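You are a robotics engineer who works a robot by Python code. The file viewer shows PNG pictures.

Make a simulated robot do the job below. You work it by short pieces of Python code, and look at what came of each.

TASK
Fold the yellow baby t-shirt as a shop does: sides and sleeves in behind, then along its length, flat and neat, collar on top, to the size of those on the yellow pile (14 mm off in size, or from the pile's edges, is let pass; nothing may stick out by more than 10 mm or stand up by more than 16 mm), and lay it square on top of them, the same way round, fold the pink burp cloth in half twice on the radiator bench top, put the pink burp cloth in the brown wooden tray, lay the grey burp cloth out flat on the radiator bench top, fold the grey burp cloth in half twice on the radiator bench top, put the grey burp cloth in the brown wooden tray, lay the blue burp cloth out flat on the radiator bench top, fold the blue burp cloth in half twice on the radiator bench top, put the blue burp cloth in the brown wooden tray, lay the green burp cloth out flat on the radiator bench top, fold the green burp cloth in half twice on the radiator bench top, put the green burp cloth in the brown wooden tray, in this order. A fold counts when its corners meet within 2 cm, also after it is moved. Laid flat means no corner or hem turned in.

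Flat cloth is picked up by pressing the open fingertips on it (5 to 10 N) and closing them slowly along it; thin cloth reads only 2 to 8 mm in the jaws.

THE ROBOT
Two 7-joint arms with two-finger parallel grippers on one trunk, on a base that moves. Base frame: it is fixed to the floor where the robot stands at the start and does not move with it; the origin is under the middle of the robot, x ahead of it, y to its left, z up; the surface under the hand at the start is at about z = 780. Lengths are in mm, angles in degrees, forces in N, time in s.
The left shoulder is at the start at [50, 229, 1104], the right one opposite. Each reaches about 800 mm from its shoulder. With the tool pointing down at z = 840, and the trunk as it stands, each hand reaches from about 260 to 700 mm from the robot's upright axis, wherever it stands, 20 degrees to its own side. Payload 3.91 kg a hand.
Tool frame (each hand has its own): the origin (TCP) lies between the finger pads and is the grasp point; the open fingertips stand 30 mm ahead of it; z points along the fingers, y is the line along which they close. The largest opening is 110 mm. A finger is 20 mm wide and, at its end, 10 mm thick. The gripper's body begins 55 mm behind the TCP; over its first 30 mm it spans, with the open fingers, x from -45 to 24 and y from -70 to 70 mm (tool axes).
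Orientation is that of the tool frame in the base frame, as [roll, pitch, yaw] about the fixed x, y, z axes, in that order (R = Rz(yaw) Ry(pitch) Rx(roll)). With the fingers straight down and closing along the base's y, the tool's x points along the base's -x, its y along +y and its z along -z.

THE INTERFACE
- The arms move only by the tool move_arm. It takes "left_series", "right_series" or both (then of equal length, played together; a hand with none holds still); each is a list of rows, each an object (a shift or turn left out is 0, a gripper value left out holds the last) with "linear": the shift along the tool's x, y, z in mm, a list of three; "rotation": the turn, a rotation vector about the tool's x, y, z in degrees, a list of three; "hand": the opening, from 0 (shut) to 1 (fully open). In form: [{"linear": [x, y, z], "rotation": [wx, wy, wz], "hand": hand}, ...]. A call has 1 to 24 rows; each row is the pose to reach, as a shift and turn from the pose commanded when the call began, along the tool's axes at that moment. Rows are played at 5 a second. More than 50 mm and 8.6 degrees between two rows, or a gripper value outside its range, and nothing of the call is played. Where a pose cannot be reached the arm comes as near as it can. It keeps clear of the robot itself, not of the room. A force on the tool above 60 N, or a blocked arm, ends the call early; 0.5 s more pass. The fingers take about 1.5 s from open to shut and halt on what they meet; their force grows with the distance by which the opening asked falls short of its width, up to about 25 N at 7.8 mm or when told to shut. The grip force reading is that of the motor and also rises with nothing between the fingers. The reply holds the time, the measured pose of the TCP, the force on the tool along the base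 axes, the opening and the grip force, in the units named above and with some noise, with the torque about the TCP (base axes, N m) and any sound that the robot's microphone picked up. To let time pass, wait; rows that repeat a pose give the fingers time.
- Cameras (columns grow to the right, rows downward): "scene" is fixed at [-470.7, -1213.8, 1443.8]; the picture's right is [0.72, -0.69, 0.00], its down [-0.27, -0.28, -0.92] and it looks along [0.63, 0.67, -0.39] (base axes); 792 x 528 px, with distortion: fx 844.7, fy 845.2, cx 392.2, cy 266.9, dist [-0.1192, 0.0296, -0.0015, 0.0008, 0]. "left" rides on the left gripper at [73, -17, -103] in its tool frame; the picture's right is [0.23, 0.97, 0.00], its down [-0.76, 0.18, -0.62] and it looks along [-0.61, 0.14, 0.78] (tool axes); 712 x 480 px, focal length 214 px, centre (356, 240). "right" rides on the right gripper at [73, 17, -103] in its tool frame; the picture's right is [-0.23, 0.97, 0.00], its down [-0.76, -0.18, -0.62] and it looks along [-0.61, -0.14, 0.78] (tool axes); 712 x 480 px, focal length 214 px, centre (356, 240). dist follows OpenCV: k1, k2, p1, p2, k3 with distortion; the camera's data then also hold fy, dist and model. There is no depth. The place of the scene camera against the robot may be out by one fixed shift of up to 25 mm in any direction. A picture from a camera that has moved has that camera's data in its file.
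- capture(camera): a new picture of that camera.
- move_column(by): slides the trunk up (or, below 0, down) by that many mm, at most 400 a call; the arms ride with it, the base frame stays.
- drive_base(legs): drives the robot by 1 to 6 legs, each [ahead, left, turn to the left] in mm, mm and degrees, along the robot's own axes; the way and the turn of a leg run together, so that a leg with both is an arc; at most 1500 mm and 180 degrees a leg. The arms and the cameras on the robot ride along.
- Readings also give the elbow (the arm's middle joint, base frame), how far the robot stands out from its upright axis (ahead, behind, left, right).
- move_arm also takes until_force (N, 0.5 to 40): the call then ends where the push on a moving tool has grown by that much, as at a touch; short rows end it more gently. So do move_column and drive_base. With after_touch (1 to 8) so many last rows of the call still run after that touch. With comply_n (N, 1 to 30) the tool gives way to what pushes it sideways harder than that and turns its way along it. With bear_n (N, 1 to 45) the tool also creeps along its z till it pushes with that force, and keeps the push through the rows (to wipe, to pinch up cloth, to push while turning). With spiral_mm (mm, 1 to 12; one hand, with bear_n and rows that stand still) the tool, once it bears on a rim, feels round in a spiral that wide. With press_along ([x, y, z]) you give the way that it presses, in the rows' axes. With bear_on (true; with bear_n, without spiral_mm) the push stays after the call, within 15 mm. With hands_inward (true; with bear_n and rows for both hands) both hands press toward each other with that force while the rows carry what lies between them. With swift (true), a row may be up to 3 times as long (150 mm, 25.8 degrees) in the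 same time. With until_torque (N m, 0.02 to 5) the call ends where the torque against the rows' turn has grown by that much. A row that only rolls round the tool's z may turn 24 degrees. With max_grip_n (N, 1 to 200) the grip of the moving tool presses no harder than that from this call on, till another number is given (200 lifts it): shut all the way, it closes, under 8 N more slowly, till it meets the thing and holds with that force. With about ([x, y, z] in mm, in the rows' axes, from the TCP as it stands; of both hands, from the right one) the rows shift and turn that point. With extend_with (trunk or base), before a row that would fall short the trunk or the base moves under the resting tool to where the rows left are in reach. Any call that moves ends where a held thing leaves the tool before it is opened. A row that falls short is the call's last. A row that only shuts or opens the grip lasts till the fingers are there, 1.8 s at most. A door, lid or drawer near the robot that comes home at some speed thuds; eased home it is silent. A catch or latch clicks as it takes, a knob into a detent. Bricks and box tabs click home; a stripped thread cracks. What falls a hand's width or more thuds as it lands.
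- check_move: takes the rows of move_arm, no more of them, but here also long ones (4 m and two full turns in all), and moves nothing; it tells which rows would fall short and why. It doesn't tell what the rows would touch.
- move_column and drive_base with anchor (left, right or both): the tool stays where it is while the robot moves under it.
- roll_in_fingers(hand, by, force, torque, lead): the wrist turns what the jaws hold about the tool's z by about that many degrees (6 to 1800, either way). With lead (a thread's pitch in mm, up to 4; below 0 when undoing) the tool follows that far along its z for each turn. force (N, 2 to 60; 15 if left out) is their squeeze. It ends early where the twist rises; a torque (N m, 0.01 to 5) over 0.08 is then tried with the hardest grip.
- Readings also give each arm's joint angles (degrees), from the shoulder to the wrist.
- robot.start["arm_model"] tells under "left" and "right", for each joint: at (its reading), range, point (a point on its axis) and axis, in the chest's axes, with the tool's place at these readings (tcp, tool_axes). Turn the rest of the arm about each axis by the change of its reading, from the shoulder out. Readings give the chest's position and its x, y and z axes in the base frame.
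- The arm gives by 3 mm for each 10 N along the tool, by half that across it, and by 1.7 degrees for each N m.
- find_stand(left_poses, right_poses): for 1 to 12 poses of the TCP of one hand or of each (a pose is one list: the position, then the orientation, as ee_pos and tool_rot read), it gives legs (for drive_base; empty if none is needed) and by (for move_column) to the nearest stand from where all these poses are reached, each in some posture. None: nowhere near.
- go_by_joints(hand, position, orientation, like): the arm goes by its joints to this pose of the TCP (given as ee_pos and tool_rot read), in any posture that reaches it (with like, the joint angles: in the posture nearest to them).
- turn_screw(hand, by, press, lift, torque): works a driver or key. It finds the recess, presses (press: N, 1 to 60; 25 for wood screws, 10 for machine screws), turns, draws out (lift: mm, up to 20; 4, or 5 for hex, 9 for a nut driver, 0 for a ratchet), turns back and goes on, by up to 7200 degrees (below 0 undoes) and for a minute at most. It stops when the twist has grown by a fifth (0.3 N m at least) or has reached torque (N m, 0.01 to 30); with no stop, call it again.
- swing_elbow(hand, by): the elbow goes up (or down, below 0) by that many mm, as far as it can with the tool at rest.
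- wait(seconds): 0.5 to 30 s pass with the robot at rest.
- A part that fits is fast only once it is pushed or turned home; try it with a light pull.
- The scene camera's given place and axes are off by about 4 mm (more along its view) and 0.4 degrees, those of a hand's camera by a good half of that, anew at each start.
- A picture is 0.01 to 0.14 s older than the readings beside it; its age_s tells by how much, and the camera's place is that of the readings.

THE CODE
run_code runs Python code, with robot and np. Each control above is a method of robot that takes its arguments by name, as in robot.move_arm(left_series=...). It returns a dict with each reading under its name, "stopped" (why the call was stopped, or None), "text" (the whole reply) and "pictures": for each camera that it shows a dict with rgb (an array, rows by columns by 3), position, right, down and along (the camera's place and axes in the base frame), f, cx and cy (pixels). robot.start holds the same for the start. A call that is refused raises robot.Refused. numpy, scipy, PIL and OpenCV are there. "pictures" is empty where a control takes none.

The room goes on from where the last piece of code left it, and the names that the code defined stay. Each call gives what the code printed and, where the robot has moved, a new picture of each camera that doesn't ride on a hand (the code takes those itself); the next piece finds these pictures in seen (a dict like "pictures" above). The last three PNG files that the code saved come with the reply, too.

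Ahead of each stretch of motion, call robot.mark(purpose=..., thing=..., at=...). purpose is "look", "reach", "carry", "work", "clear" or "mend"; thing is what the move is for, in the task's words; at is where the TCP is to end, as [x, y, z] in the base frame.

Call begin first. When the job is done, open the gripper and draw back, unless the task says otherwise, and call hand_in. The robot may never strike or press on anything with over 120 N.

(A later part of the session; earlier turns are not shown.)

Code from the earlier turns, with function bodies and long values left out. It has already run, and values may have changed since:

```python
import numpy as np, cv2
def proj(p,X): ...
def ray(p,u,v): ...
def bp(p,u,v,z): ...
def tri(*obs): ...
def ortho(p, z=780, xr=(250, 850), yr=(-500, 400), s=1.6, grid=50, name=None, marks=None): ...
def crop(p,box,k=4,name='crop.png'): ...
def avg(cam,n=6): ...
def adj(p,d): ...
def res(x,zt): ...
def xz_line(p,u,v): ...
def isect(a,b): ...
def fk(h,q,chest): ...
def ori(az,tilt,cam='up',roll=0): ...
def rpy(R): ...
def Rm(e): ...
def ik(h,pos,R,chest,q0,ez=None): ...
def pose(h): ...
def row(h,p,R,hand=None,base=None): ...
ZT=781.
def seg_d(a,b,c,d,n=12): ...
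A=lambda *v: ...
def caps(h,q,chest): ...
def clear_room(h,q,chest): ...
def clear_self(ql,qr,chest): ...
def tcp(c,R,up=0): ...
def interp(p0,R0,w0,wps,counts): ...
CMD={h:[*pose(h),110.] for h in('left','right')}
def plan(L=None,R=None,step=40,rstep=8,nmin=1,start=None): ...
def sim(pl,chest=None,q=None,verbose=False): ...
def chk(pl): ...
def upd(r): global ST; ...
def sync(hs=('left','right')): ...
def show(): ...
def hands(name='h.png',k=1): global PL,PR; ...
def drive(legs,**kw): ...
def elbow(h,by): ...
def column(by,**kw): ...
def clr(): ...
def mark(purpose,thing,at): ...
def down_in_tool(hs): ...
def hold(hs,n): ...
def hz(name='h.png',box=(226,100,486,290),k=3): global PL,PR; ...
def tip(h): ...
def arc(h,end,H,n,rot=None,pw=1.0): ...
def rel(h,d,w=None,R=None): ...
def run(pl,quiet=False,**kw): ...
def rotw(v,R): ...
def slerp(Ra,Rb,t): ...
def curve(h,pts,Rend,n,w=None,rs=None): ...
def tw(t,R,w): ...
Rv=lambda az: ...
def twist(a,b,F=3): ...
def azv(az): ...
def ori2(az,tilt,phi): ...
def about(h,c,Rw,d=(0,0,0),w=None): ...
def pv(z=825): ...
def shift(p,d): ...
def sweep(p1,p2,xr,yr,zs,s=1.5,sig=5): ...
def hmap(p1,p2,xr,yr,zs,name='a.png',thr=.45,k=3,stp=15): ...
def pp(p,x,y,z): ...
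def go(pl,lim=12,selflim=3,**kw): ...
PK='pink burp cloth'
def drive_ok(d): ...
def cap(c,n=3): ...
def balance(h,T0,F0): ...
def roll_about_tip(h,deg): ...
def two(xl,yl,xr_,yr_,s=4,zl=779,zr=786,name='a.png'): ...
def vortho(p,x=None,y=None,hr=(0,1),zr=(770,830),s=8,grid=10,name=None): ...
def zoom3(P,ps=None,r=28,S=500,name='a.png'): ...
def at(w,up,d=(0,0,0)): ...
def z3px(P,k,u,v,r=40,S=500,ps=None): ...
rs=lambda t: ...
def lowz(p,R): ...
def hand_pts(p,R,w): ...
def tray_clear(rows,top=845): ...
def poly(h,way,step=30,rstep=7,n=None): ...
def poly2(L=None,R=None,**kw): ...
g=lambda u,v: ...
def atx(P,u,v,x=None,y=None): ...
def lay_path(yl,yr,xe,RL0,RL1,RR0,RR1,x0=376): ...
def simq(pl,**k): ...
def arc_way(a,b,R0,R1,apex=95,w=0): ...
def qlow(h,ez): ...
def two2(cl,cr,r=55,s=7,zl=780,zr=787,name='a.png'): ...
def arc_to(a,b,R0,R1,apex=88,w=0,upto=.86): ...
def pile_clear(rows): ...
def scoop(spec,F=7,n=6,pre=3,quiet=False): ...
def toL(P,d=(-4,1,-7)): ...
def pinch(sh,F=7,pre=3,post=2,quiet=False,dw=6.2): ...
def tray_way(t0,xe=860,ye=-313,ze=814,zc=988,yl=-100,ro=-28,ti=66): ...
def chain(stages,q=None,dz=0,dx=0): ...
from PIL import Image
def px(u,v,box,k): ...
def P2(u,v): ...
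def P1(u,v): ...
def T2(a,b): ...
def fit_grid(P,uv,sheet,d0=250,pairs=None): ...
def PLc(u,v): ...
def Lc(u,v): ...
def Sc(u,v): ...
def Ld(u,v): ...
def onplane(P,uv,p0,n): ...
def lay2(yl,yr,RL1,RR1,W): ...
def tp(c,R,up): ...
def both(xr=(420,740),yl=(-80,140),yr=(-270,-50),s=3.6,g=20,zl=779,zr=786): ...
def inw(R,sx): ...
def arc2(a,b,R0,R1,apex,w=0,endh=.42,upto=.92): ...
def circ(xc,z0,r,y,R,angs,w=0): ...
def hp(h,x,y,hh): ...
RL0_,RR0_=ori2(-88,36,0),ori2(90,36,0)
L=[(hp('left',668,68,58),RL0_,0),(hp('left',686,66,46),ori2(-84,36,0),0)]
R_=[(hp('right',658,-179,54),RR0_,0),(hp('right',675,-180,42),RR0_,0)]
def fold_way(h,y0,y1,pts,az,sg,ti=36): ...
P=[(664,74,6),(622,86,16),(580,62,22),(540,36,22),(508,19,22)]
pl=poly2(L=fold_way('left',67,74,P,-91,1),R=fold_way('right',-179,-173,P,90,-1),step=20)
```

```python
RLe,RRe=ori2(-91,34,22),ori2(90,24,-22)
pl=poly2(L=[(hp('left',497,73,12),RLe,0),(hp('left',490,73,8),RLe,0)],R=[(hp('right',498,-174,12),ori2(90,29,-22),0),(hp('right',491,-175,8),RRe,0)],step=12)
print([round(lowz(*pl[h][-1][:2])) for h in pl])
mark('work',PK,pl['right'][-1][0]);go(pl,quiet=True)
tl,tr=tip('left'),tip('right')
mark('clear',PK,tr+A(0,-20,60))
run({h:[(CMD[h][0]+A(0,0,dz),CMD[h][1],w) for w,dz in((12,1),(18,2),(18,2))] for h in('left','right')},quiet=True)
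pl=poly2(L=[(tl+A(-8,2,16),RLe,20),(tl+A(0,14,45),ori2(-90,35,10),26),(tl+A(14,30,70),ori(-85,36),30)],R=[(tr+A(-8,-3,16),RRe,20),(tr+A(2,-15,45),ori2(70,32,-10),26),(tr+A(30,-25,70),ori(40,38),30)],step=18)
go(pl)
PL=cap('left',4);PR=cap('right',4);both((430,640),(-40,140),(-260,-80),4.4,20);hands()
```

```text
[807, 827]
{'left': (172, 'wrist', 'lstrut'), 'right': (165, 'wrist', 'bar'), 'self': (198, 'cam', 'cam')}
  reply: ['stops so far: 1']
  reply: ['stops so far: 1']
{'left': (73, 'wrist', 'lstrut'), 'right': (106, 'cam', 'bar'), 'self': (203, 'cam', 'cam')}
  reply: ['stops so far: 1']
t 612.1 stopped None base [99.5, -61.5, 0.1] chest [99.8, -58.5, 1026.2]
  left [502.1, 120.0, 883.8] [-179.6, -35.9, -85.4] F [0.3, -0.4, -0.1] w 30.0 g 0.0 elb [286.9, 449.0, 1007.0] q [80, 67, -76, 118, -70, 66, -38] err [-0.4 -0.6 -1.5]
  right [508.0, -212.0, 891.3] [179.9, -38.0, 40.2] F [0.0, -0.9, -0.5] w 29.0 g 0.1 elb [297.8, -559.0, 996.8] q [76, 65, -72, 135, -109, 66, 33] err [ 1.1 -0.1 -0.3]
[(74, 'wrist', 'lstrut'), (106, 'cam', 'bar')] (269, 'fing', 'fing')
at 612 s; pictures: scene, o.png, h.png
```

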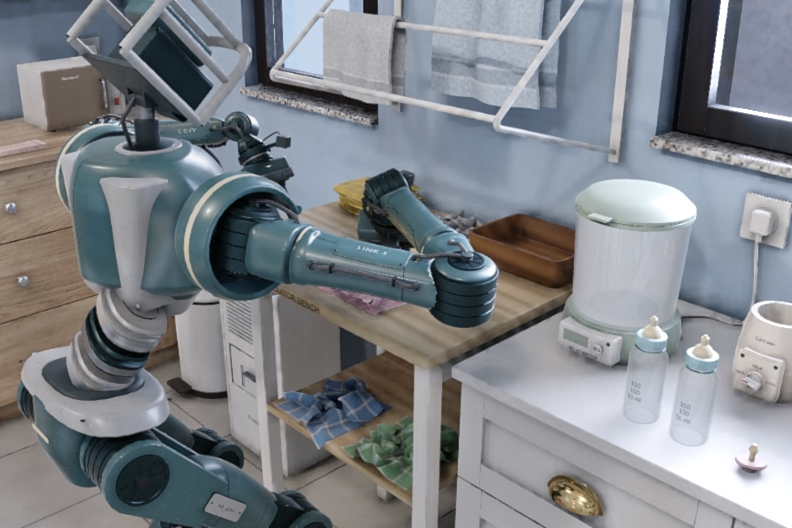

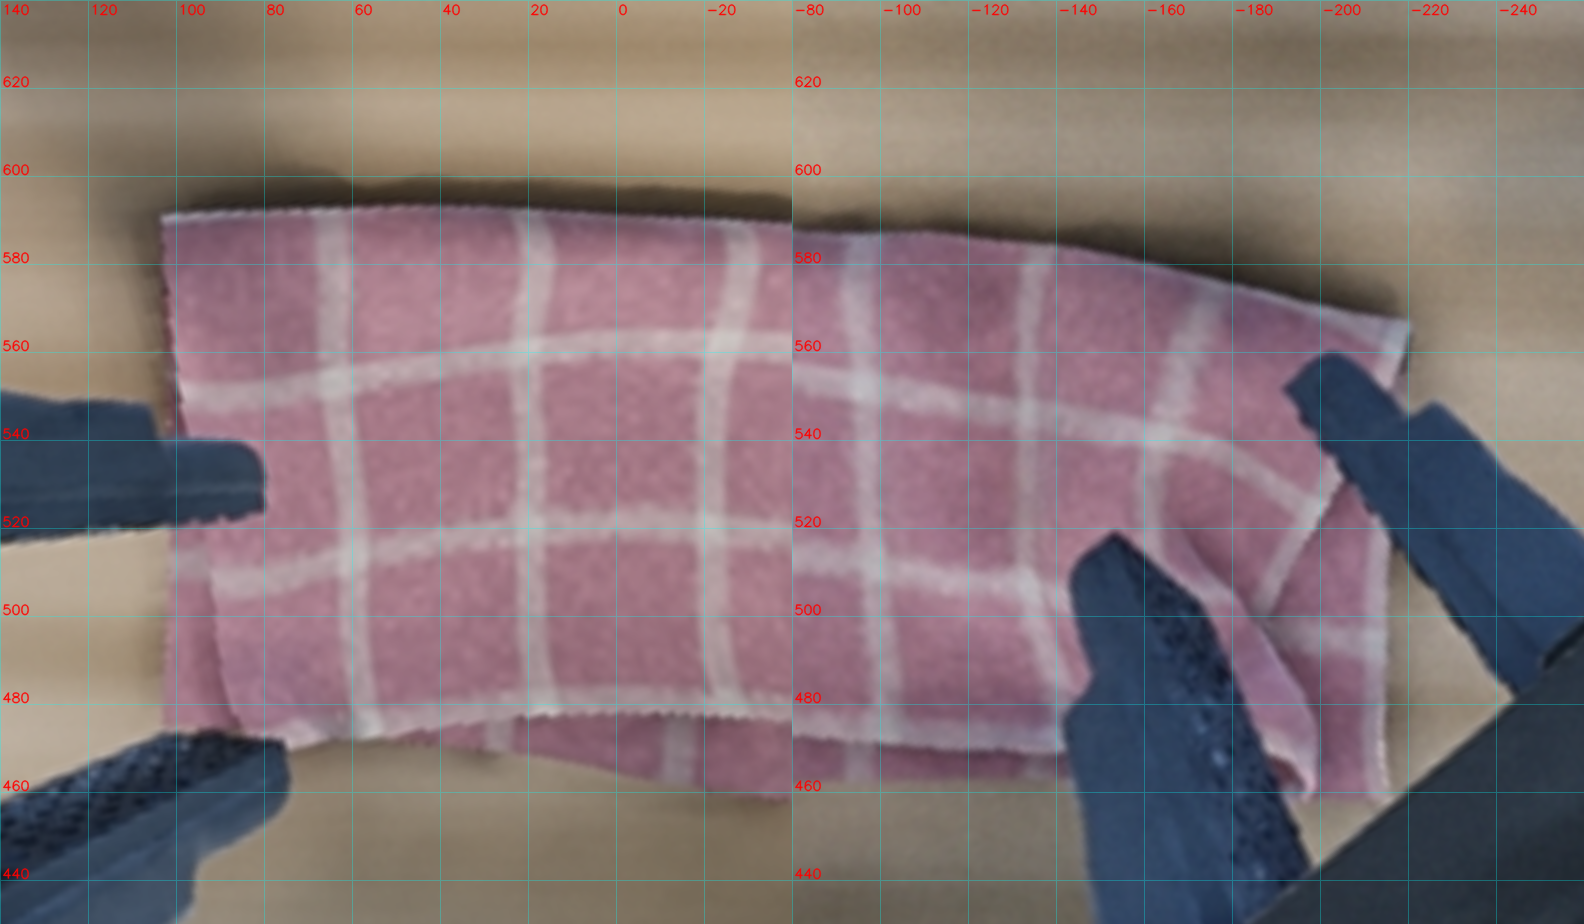

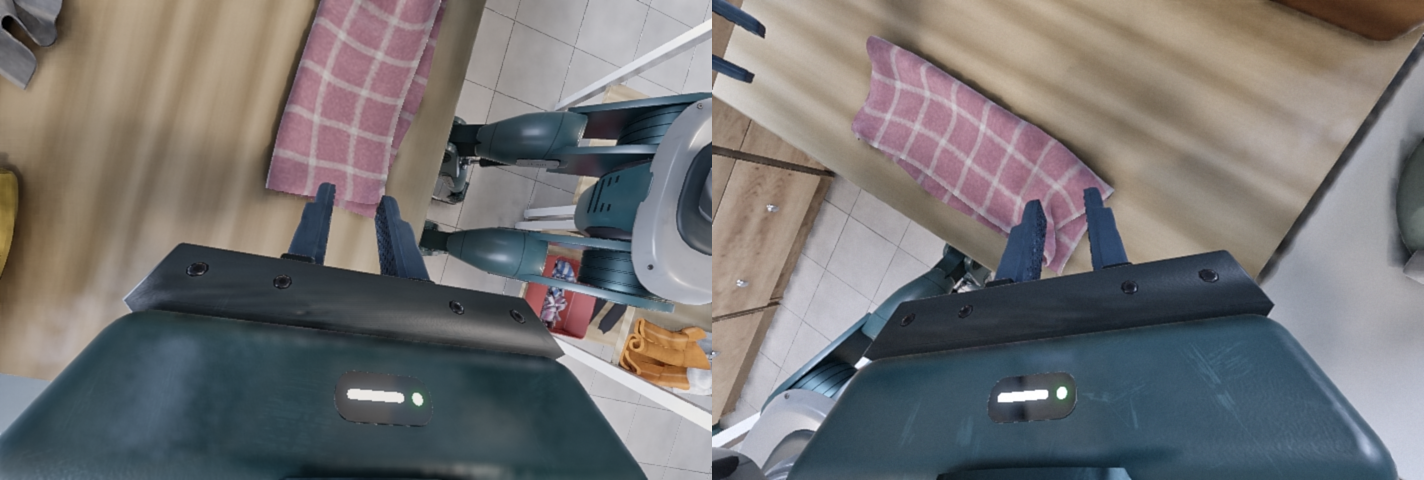

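```python
pl=poly2(R=[((478,-245,835),ori(20,36),30)],step=25);mark('mend',PK,pl['right'][-1][0]);go(pl,quiet=True)
PR0=PR;PR=cap('right',5);ortho(PR,789,(430,600),(-250,-100),7,10,'o.png');crop(PR,(150,60,420,300),4,'c.png');print(PR['position'])
```

```text
sim 3 rows {'right': (124, 'cam', 'bar', 0), 'righterr': np.float64(17.5), 'self': (282, 'fing', 'fing', 0)}
check: right hand would fall short: row 3 (row 3: joint 4 at its end (1 is at the shoulder); short by 24.0 mm and 7.0 degrees; the last pose is in reach with the trunk moved by 100.0 mm; with extend_with the robot looks for a place from which the rows are in reach)

Traceback (most recent call last):
  File "code273", line 1, in <module>
    pl=poly2(R=[((478,-245,835),ori(20,36),30)],step=25);mark('mend',PK,pl['right'][-1][0]);go(pl,quiet=True)
                                                                                            ~~^^^^^^^^^^^^^^^
  File "code57", line 8, in go
    if bad: print(t);raise RuntimeError('not run: %s'%bad)
                     ^^^^^^^^^^^^^^^^^^^^^^^^^^^^^^^^^^^^^
RuntimeError: not run: ['reach']
at 612 s; pictures: scene
```

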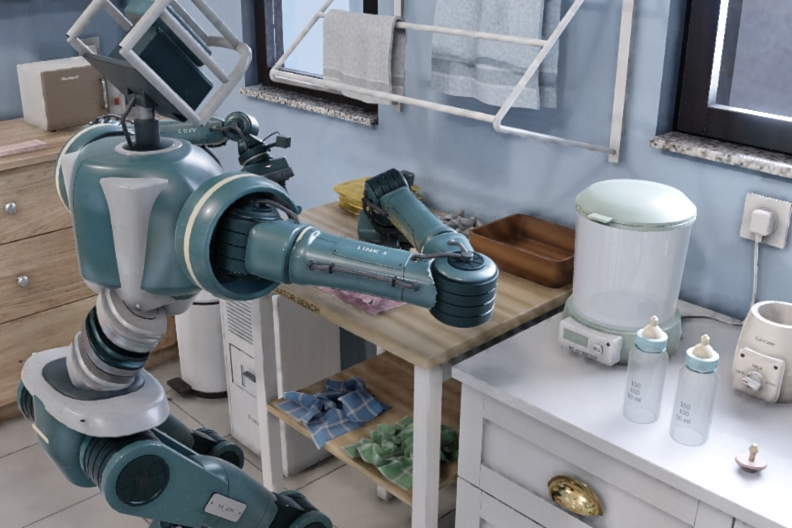

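```python
mark('mend',PK,(460,-250,860));drive([[-72,0,0]])
pl=poly2(R=[((478,-248,835),ori(15,36),30)],step=25);go(pl,quiet=True)
PR0=PR;PR=cap('right',5);ortho(PR,789,(430,600),(-250,-100),7,10,'o.png');crop(PR,(150,60,420,300),4,'c.png');print(PR['position'])
```

```text
t 613.3 stopped None base [27.1, -56.9, 0.3] chest [26.9, -58.8, 1025.8]
  left [429.5, 120.3, 883.6] [-179.5, -35.9, -85.4] F [0.1, -0.4, 0.0] w 30.0 g 0.1 elb [214.0, 448.9, 1007.0] q [80, 67, -76, 118, -70, 66, -38] err [0. 0. 0.]
  right [434.8, -212.0, 891.6] [-180.0, -38.0, 40.2] F [-0.1, -0.8, -0.3] w 29.0 g 0.0 elb [224.9, -558.9, 996.9] q [76, 65, -72, 136, -109, 66, 33] err [0. 0. 0.]
{'right': (155, 'cam', 'bar'), 'self': (276, 'fing', 'body')}
  reply: ['stops so far: 1']
[ 463.99936 -271.26752  985.22396]
at 615 s; pictures: scene, o.png, c.png
```

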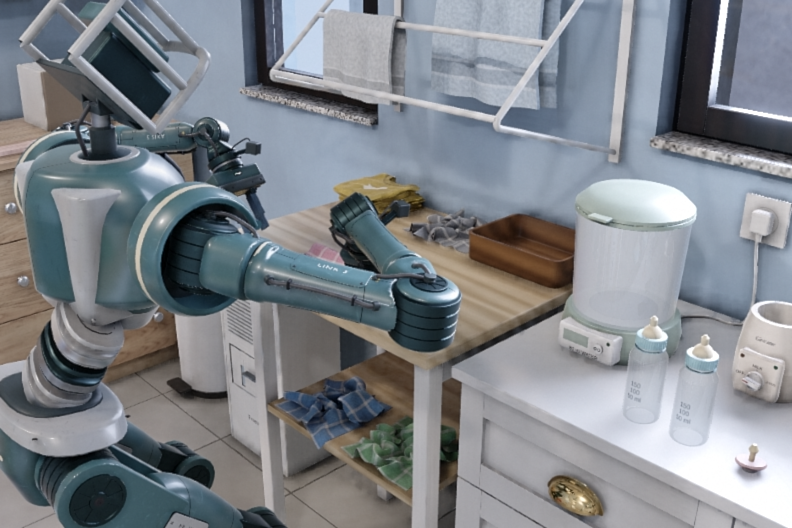

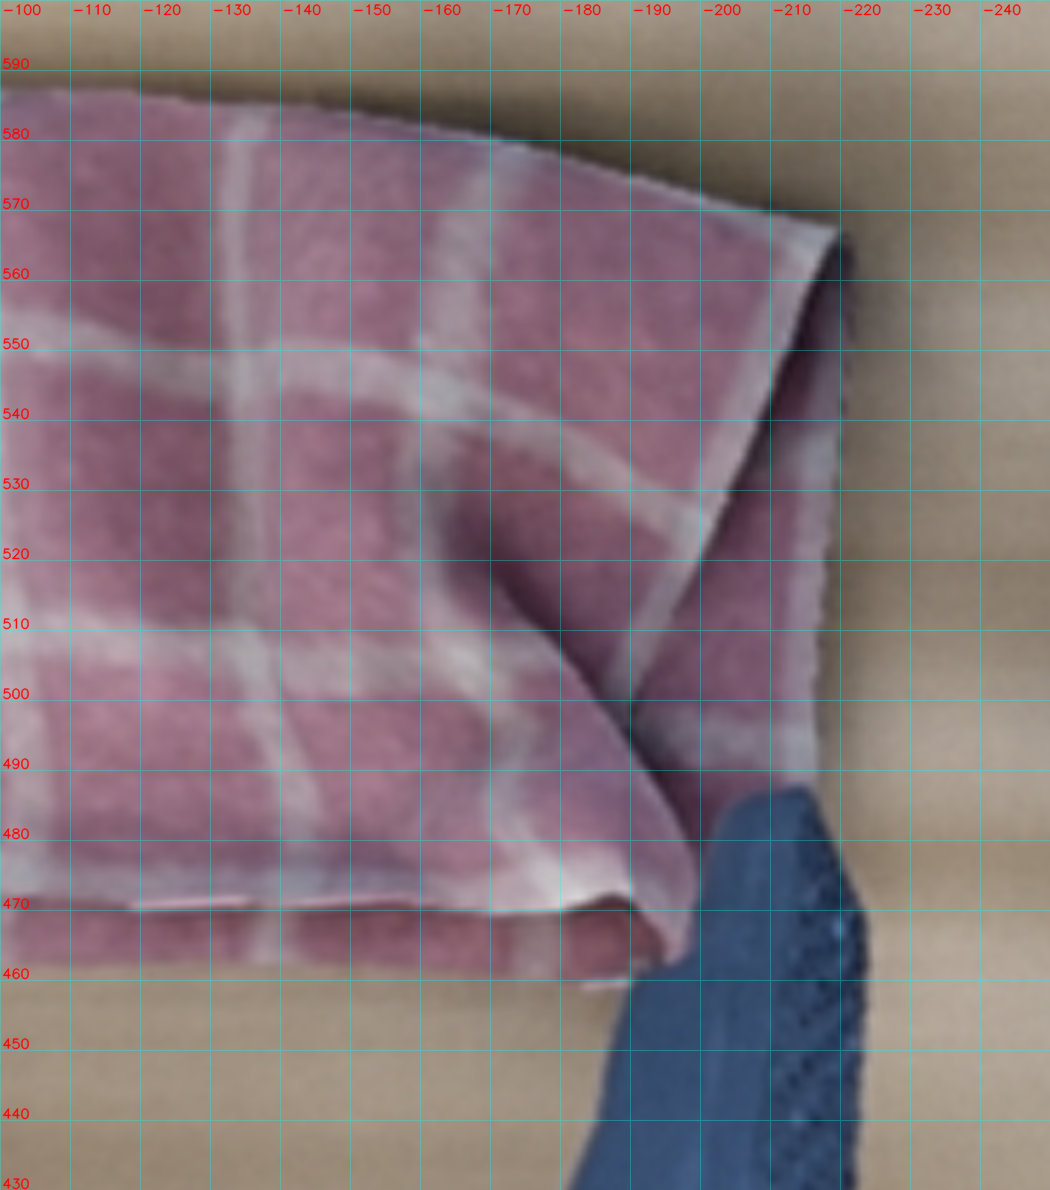

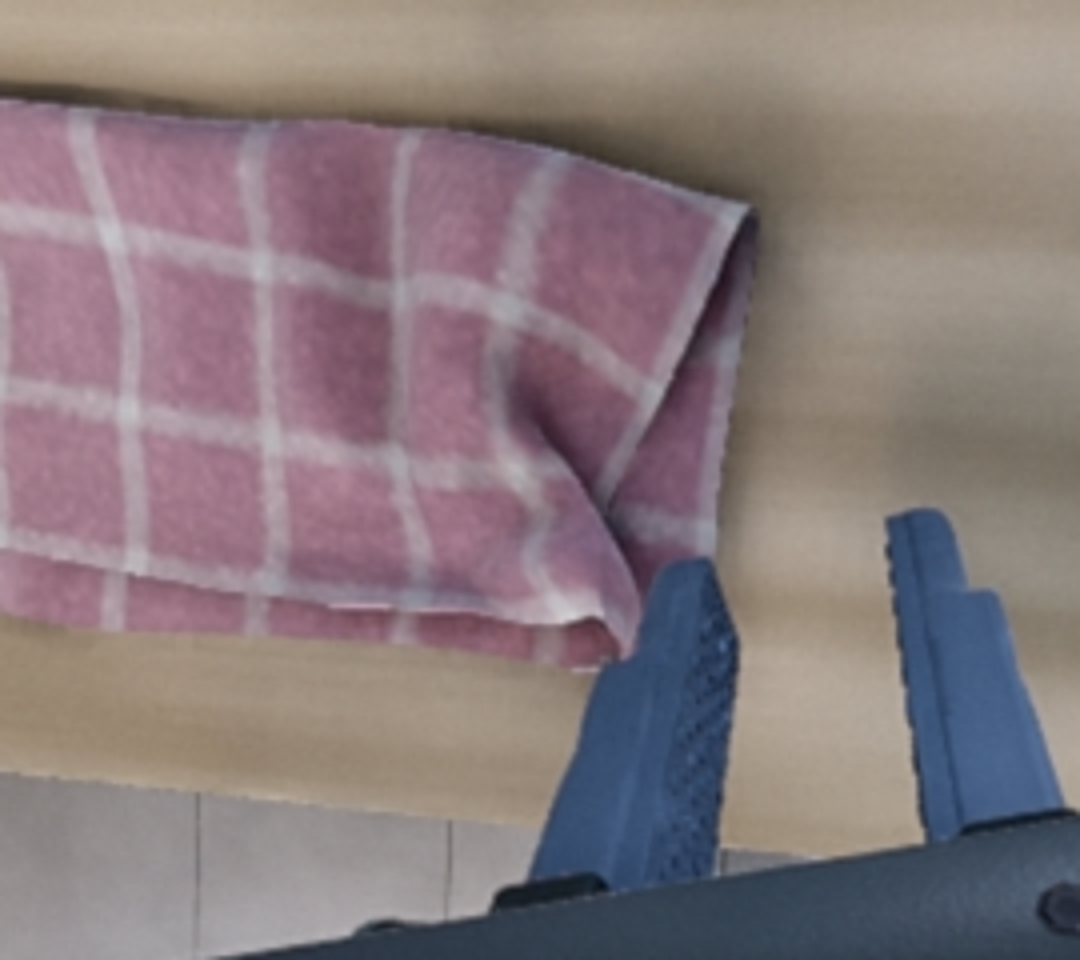

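```python
RLs,RRs=ori(-25,34),ori(35,30)
pl=poly2(L=[(tp((478,108),RLs,42),RLs,0)],R=[(tp((512,-203),RRs,42),RRs,0)],step=22);mark('mend',PK,pl['right'][-1][0]);go(pl,quiet=True)
PR1=PR;PR=cap('right',4);PL=cap('left',4);both((440,600),(0,130),(-240,-110),6,10,781,789)
a=Image.fromarray(PL['rgb']).crop((320,90,500,270)).resize((810,810),Image.BICUBIC);b=Image.fromarray(PR['rgb']).crop((220,110,400,290)).resize((810,810),Image.BICUBIC)
Image.fromarray(np.hstack([np.array(a),np.array(b)])).save('c.png')
```

```text
{'left': (142, 'wrist', 'lstrut'), 'right': (137, 'cam', 'bar'), 'self': (219, 'body', 'body')}
  reply: ['stops so far: 1']
at 617 s; pictures: scene, o.png, c.png
```

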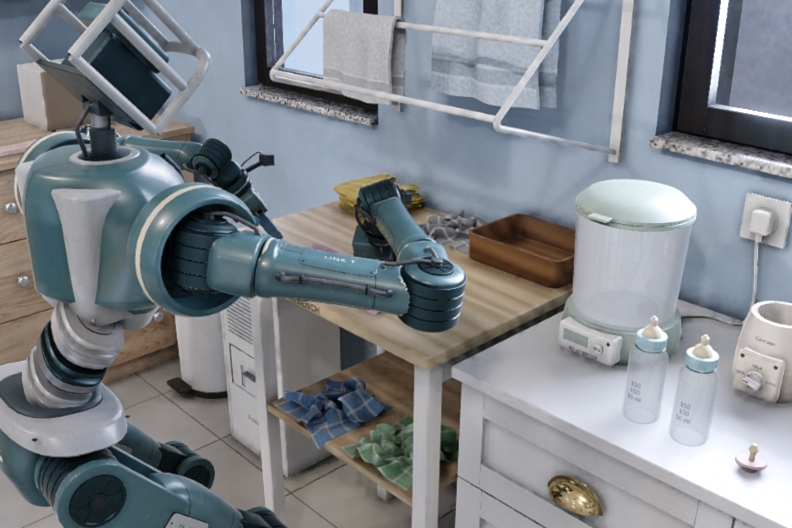

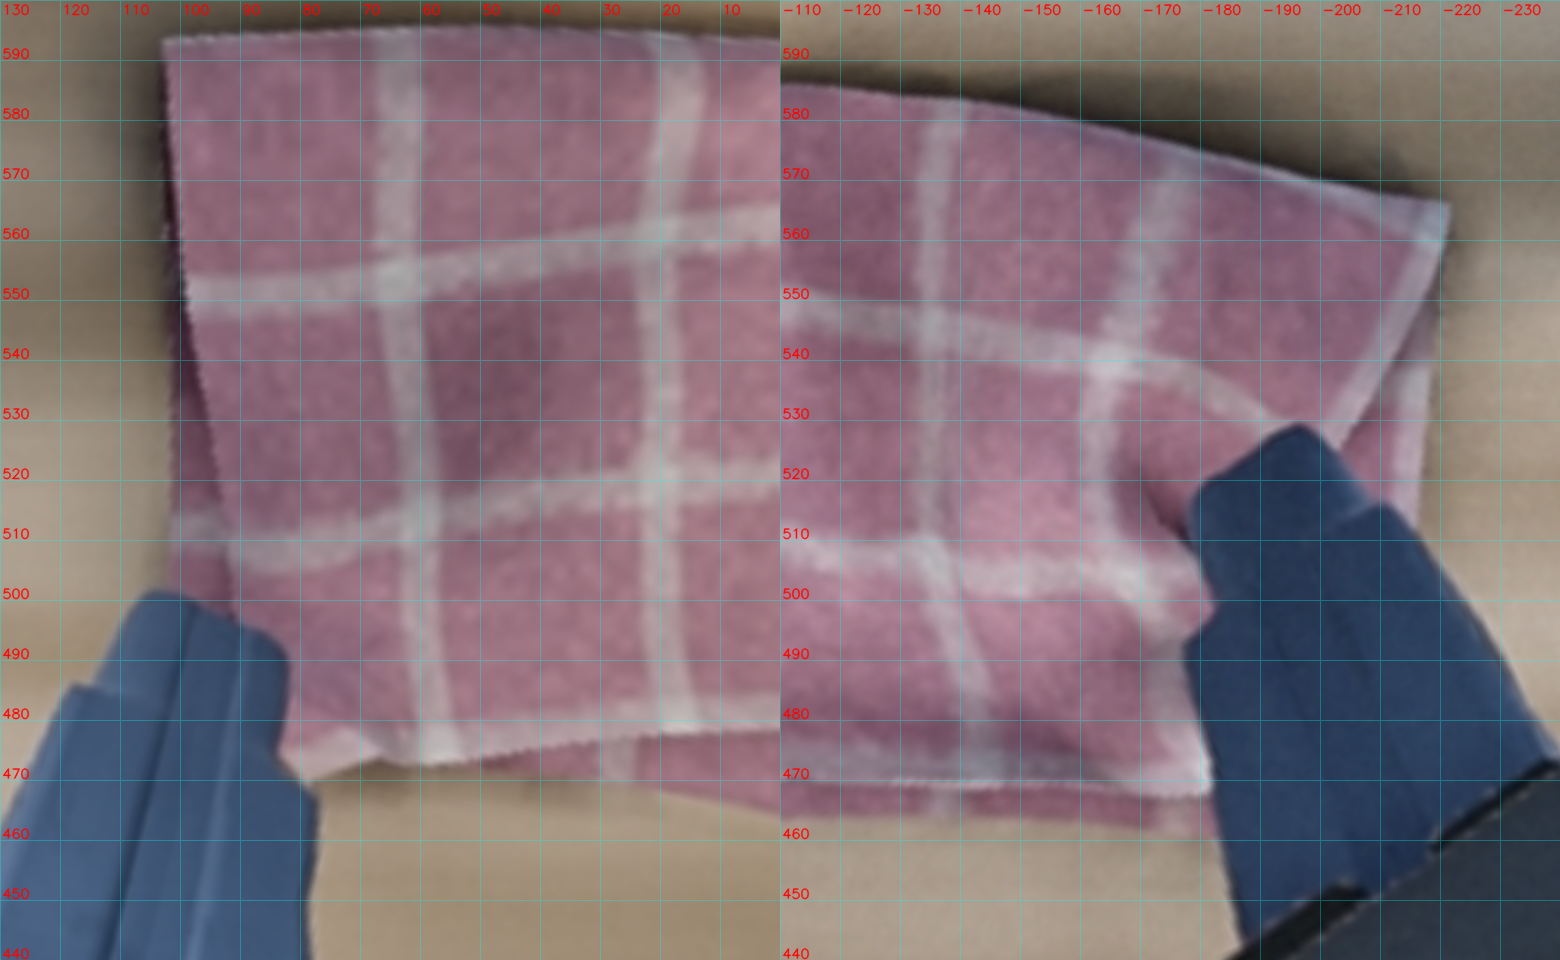

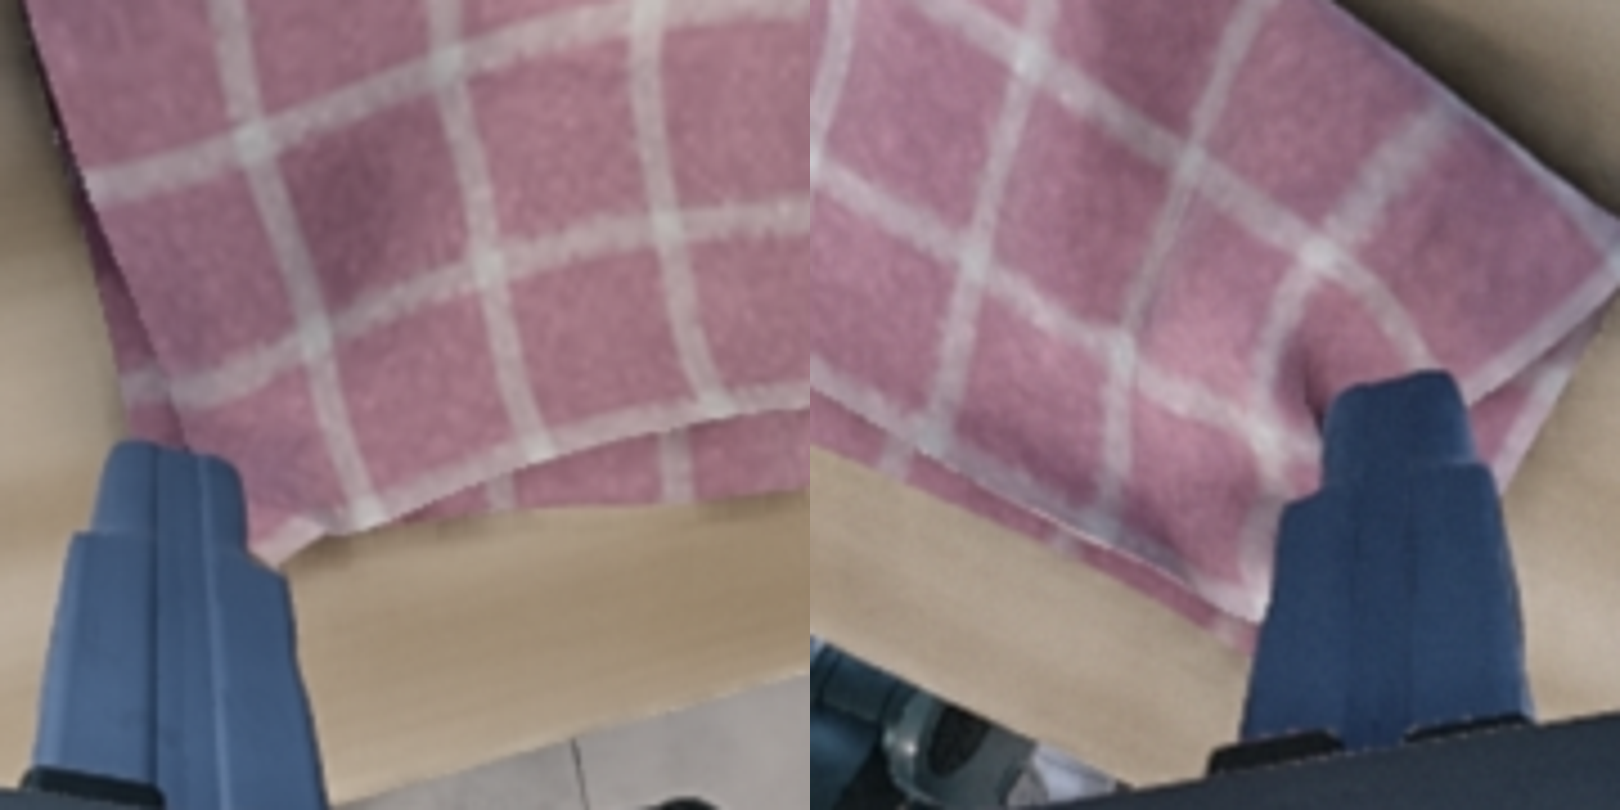

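```python
pl=poly2(L=[(tp((488,84),RLs,20),RLs,0),(tp((492,75),RLs,3),RLs,0)],R=[(tp((521,-191),RRs,26),RRs,0),(tp((521,-187),RRs,10),RRs,0)],step=14)
mark('mend',PK,pl['right'][-1][0]+A(12,-18,0));go(pl,quiet=True)
def stroke(ds,F=2.5,pre=3,n=4,quiet=False):
    pl={h:[(CMD[h][0].copy(),CMD[h][1],CMD[h][2])]*pre+[(CMD[h][0]+np.asarray(d,float)*i/n,CMD[h][1],CMD[h][2]) for i in range(1,n+1)] for h,d in ds.items()}
    r=run(pl,bear_n=F,press_along=down_in_tool(list(ds)),quiet=quiet)
    for h in ds: print(h,'contact z',round(pose(h)[0][2]-tcp((0,0),CMD[h][1])[2]+ZT,1))
stroke({'left':(2,10,0),'right':(12,-18,0)},F=2.5,pre=4)
PR=cap('right',4);PL=cap('left',4);both((440,600),(0,130),(-240,-110),6,10,781,789)
```

```text
{'left': (162, 'cam', 'bar'), 'right': (140, 'wrist', 'bar'), 'self': (170, 'body', 'body')}
  reply: ['stops so far: 1']
  reply: ['stops so far: 1']
t 620.1 stopped None base [26.7, -56.9, 0.3] chest [26.2, -58.7, 1025.2]
  left [483.9, 88.7, 808.8] [179.9, -34.0, -24.9] F [-0.2, -1.7, 2.5] w 0.0 g 20.2 elb [269.1, 409.0, 975.9] q [75, 54, -85, 124, -127, 66, 51] err [0. 0. 0.]
  right [525.4, -208.8, 816.1] [179.9, -30.1, 35.2] F [-1.0, 1.1, 3.0] w 0.0 g 19.5 elb [281.9, -514.1, 966.0] q [73, 50, -77, 112, -114, 66, 28] err [0. 0. 0.]
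[(189, 'cam', 'bar'), (152, 'wrist', 'bar')] (198, 'body', 'body')
left contact z 779.5
right contact z 786.1
at 620 s; pictures: scene, o.png
```

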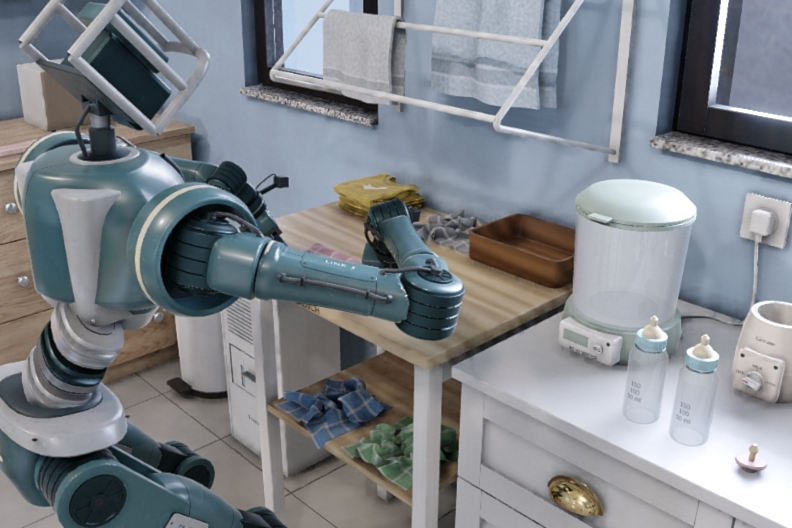

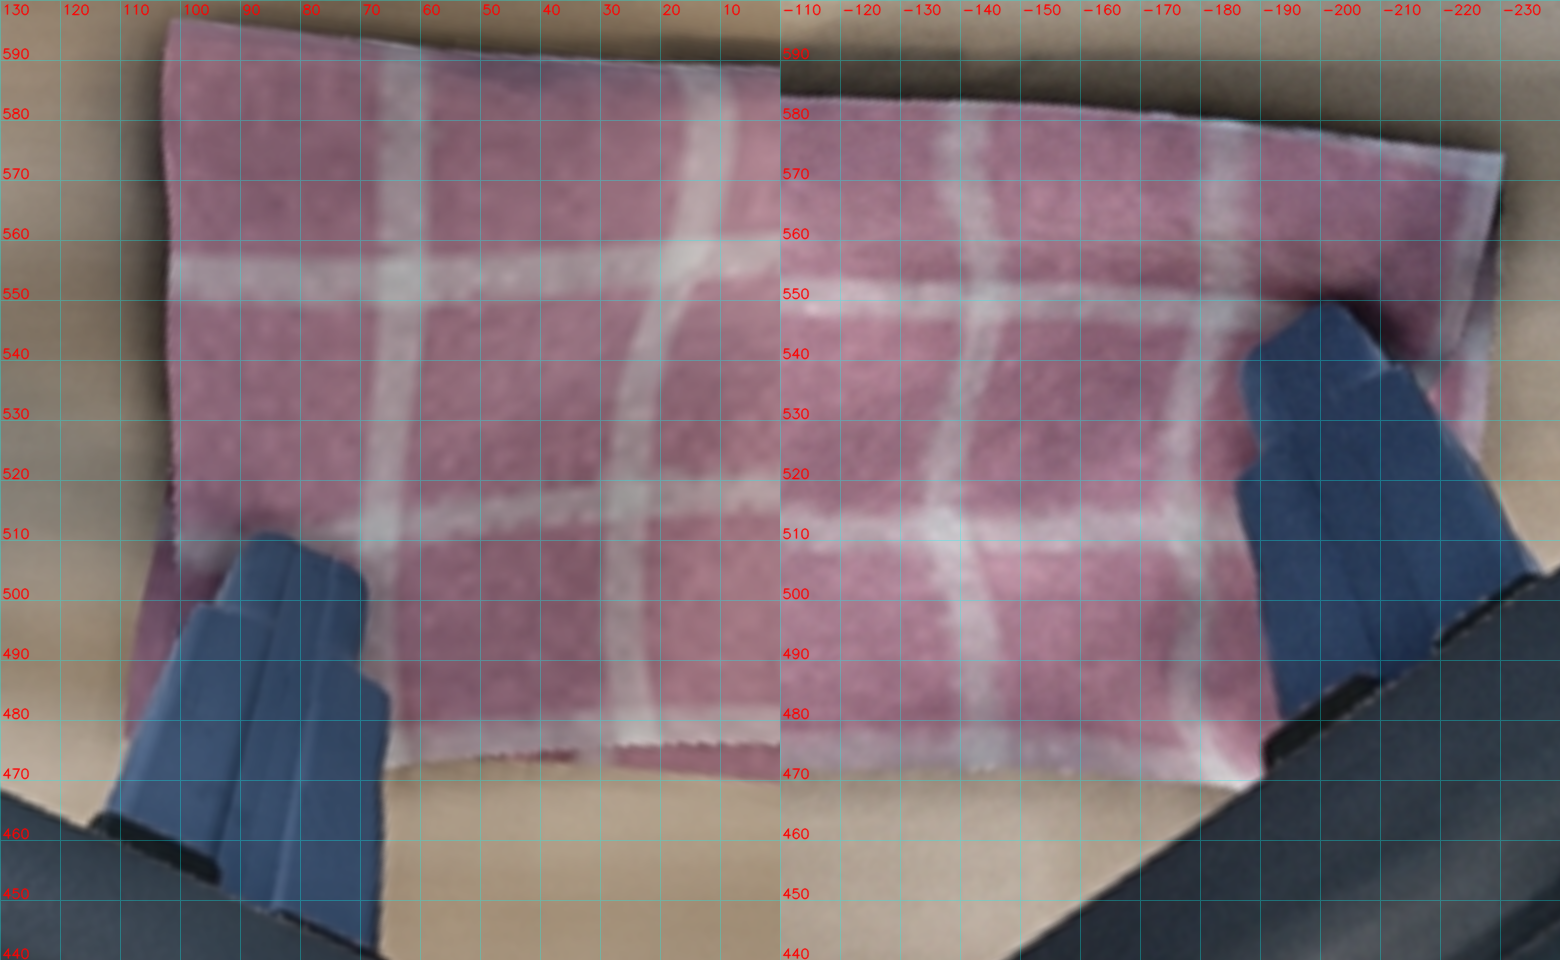

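```python
R2=ori(5,36)
tl,tr=tip('left'),tip('right')
pl=poly2(L=[(tl+A(0,0,18),RLs,0),(tl+A(-25,50,55),ori(-40,36),0)],R=[(tr+A(0,0,18),RRs,10),(tp((505,-250),R2,45),R2,36)],step=22);mark('clear',PK,pl['right'][-1][0]);go(pl,quiet=True)
PR=cap('right',4);PL=cap('left',4);both((440,610),(0,130),(-250,-120),6,10,781,789)
```

```text
{'left': (152, 'cam', 'bar'), 'right': (138, 'wrist', 'bar'), 'self': (197, 'body', 'body')}
  reply: ['stops so far: 1']
at 622 s; pictures: scene, o.png
```

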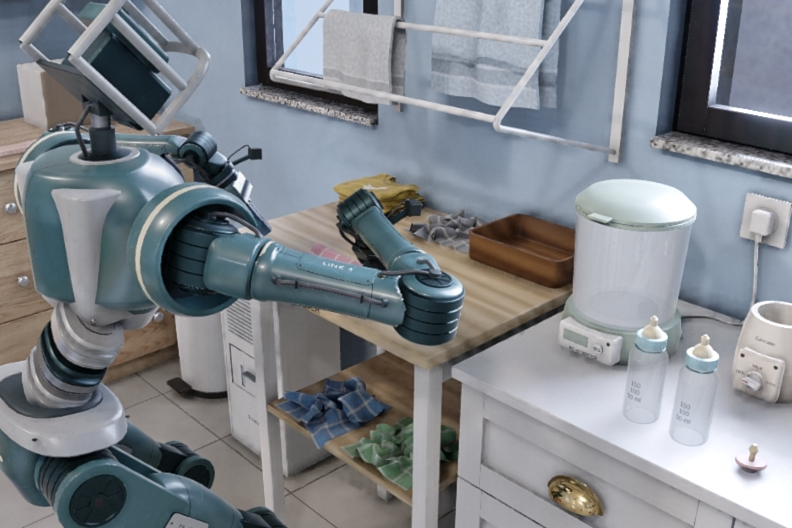

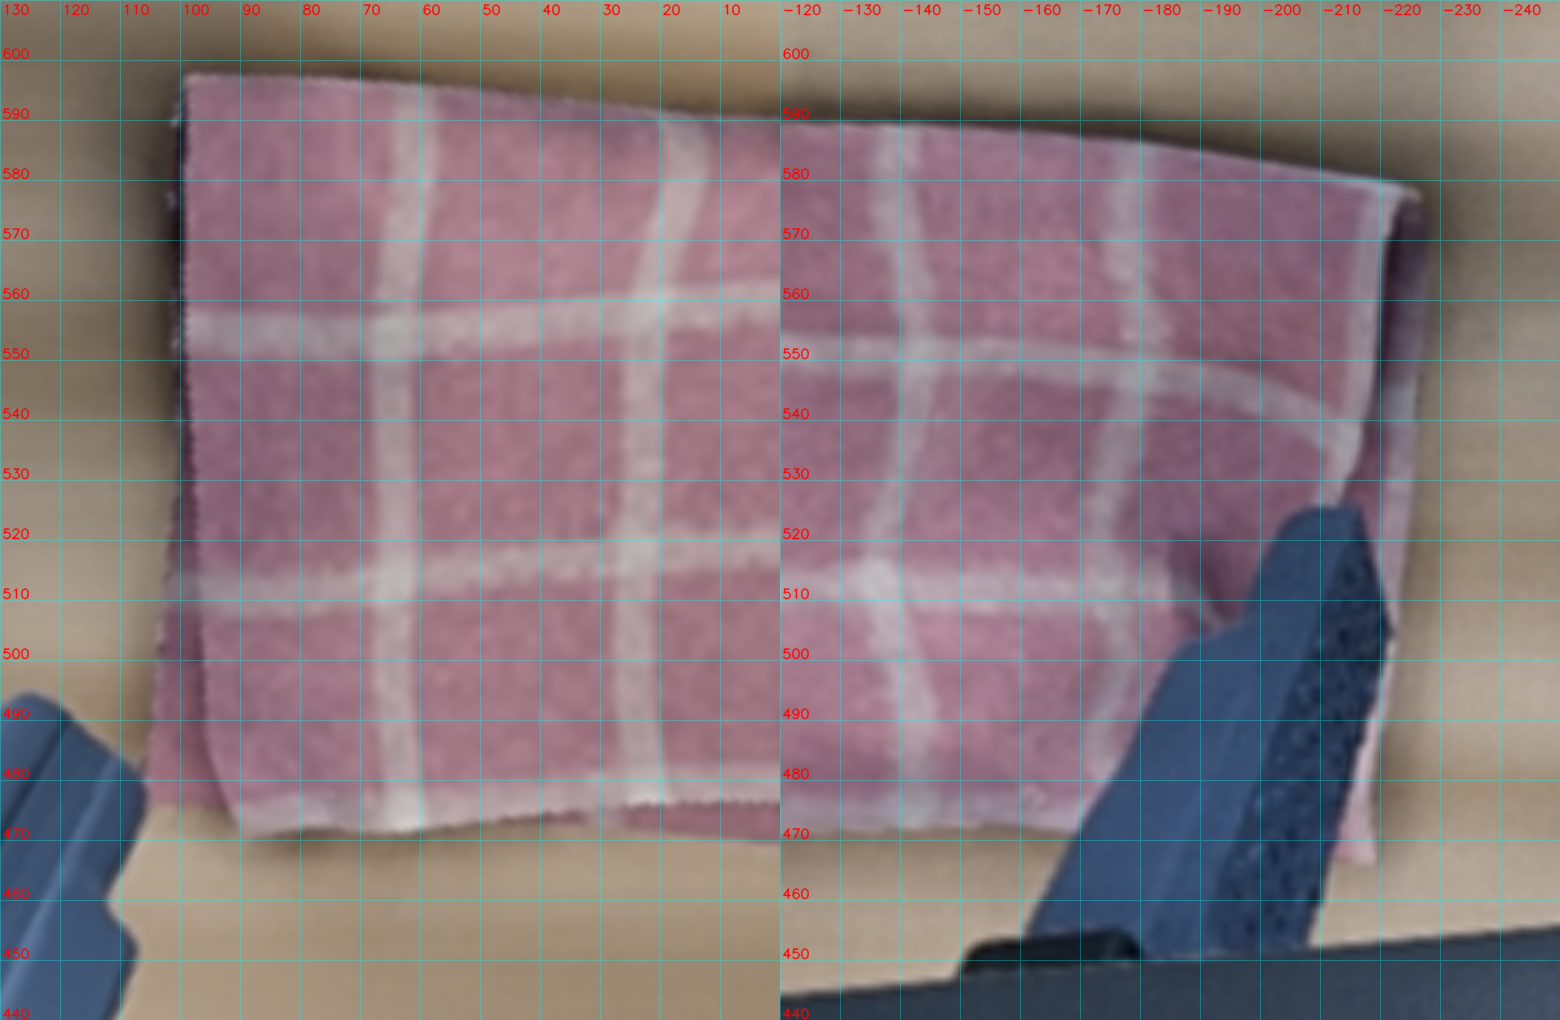

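```python
R2=ori(2,36)
pl=poly2(R=[(tp((512,-205),R2,36),R2,38)],step=22);mark('reach',PK,pl['right'][-1][0]);go(pl,quiet=True)
PR1=PR;PR=cap('right',5);ortho(PR,790,(440,600),(-250,-140),8,10,'o.png');crop(PR,(280,150,420,290),7,'c.png')
```

```text
{'right': (149, 'cam', 'bar'), 'self': (235, 'body', 'body')}
  reply: ['stops so far: 1']
at 623 s; pictures: scene, o.png, c.png
```

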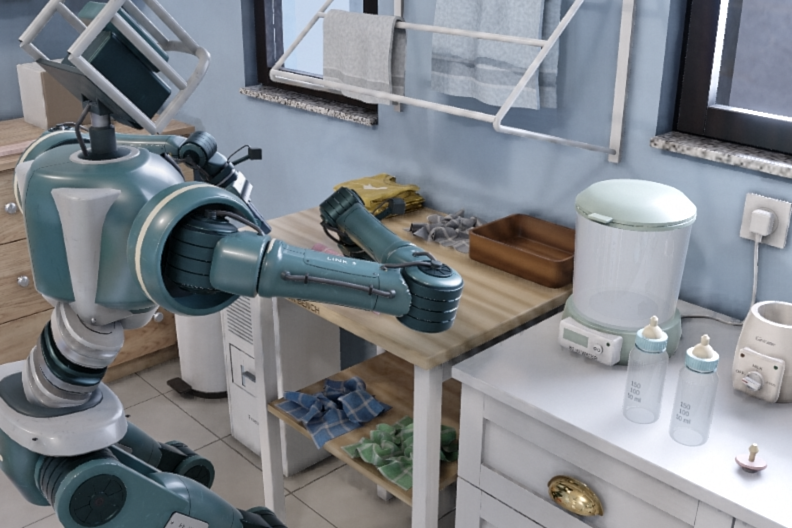

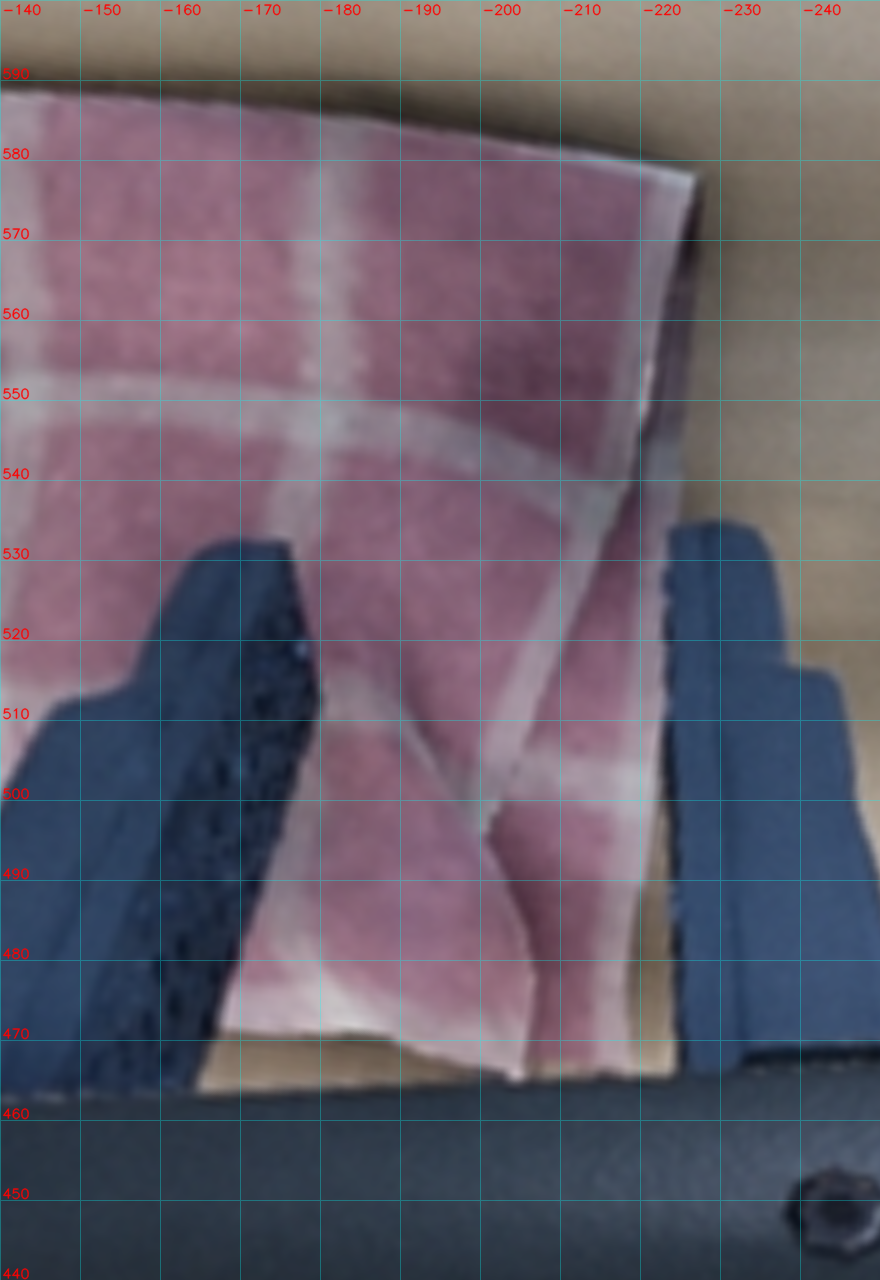

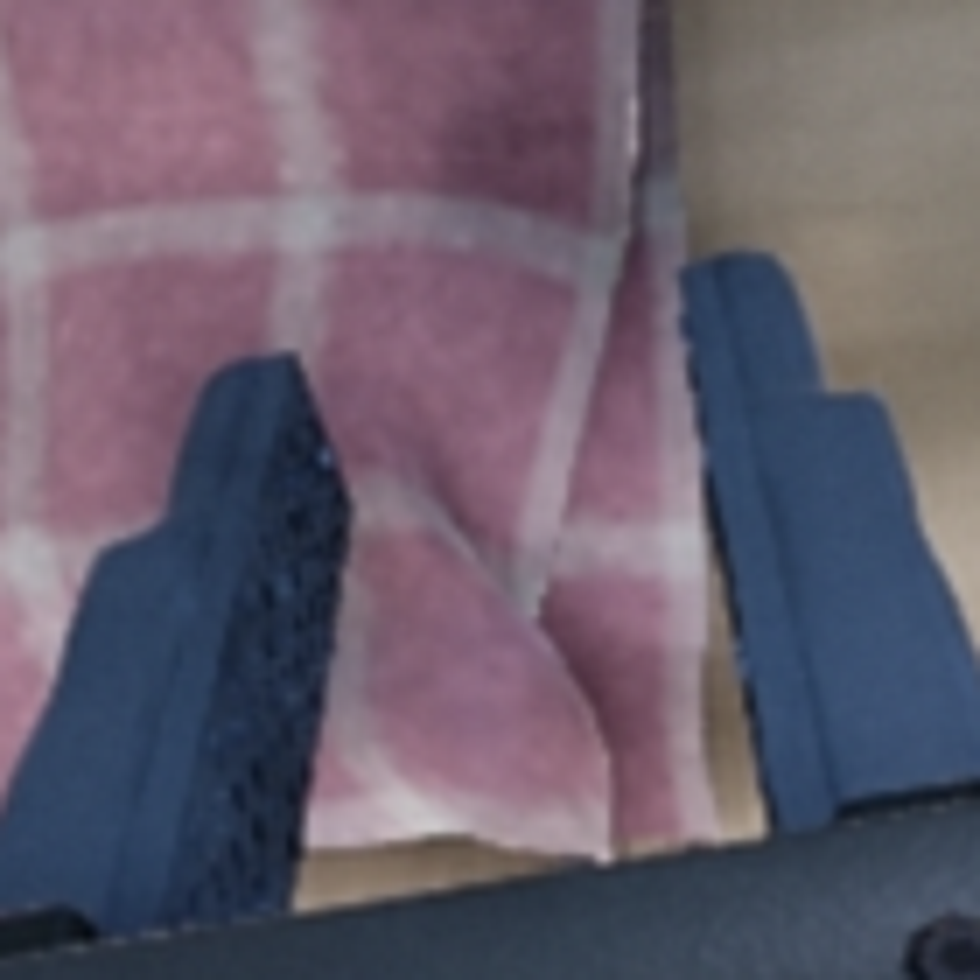

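```python
RLs,RRs=ori(-12,4),ori(8,4)
pl=poly2(L=[(A(470,100,825),ori(-22,14),0),(A(482,82,800),RLs,0),(A(482,81,790),RLs,0),(A(482,80,783),RLs,0)],
         R=[(A(490,-208,828),ori(6,14),0),(A(481,-204,811),RRs,0),(A(481,-198,799),RRs,0),(A(481,-192,790),RRs,0)],step=14)
mark('mend',PK,pl['right'][-1][0]+A(0,-10,0));go(pl,quiet=True)
stroke({'left':(1,9,0),'right':(1,-11,0)},F=2.5,pre=4)
R2=ori(2,36);tl,tr=tip('left'),tip('right')
pl=poly2(L=[(tl+A(0,0,18),RLs,8),(tp((512,92),ori(-2,36),36),ori(-2,36),38)],R=[(tr+A(0,0,18),RRs,8),(tp((512,-207),R2,40),R2,38)],step=22);mark('clear',PK,pl['right'][-1][0]);go(pl,quiet=True)
PR=cap('right',4);PL=cap('left',4);both((440,610),(0,130),(-250,-120),6,10,781,789)
```

```text
{'left': (112, 'wrist', 'bar'), 'right': (104, 'wrist', 'bar'), 'self': (114, 'body', 'body')}
  reply: ['stops so far: 1']
  reply: ['stops so far: 1']
t 628.3 stopped None base [26.7, -56.9, 0.3] chest [26.7, -58.8, 1026.3]
  left [480.6, 89.2, 808.5] [-180.0, -4.2, -12.1] F [-0.5, -1.5, 2.4] w 0.0 g 19.4 elb [324.1, 356.0, 998.9] q [83, 40, -87, 106, -99, 88, 53] err [0. 0. 0.]
  right [480.4, -203.6, 816.7] [180.0, -3.8, 7.7] F [0.1, 1.5, 2.3] w 0.0 g 17.3 elb [324.1, -465.9, 965.0] q [75, 39, -75, 106, -103, 96, 57] err [0. 0. 0.]
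[(125, 'wrist', 'bar'), (119, 'wrist', 'bar')] (134, 'body', 'body')
left contact z 778.3
right contact z 786.6
{'left': (113, 'wrist', 'bar'), 'right': (108, 'wrist', 'bar'), 'self': (134, 'body', 'body')}
  reply: ['stops so far: 1']
at 631 s; pictures: scene, o.png
```

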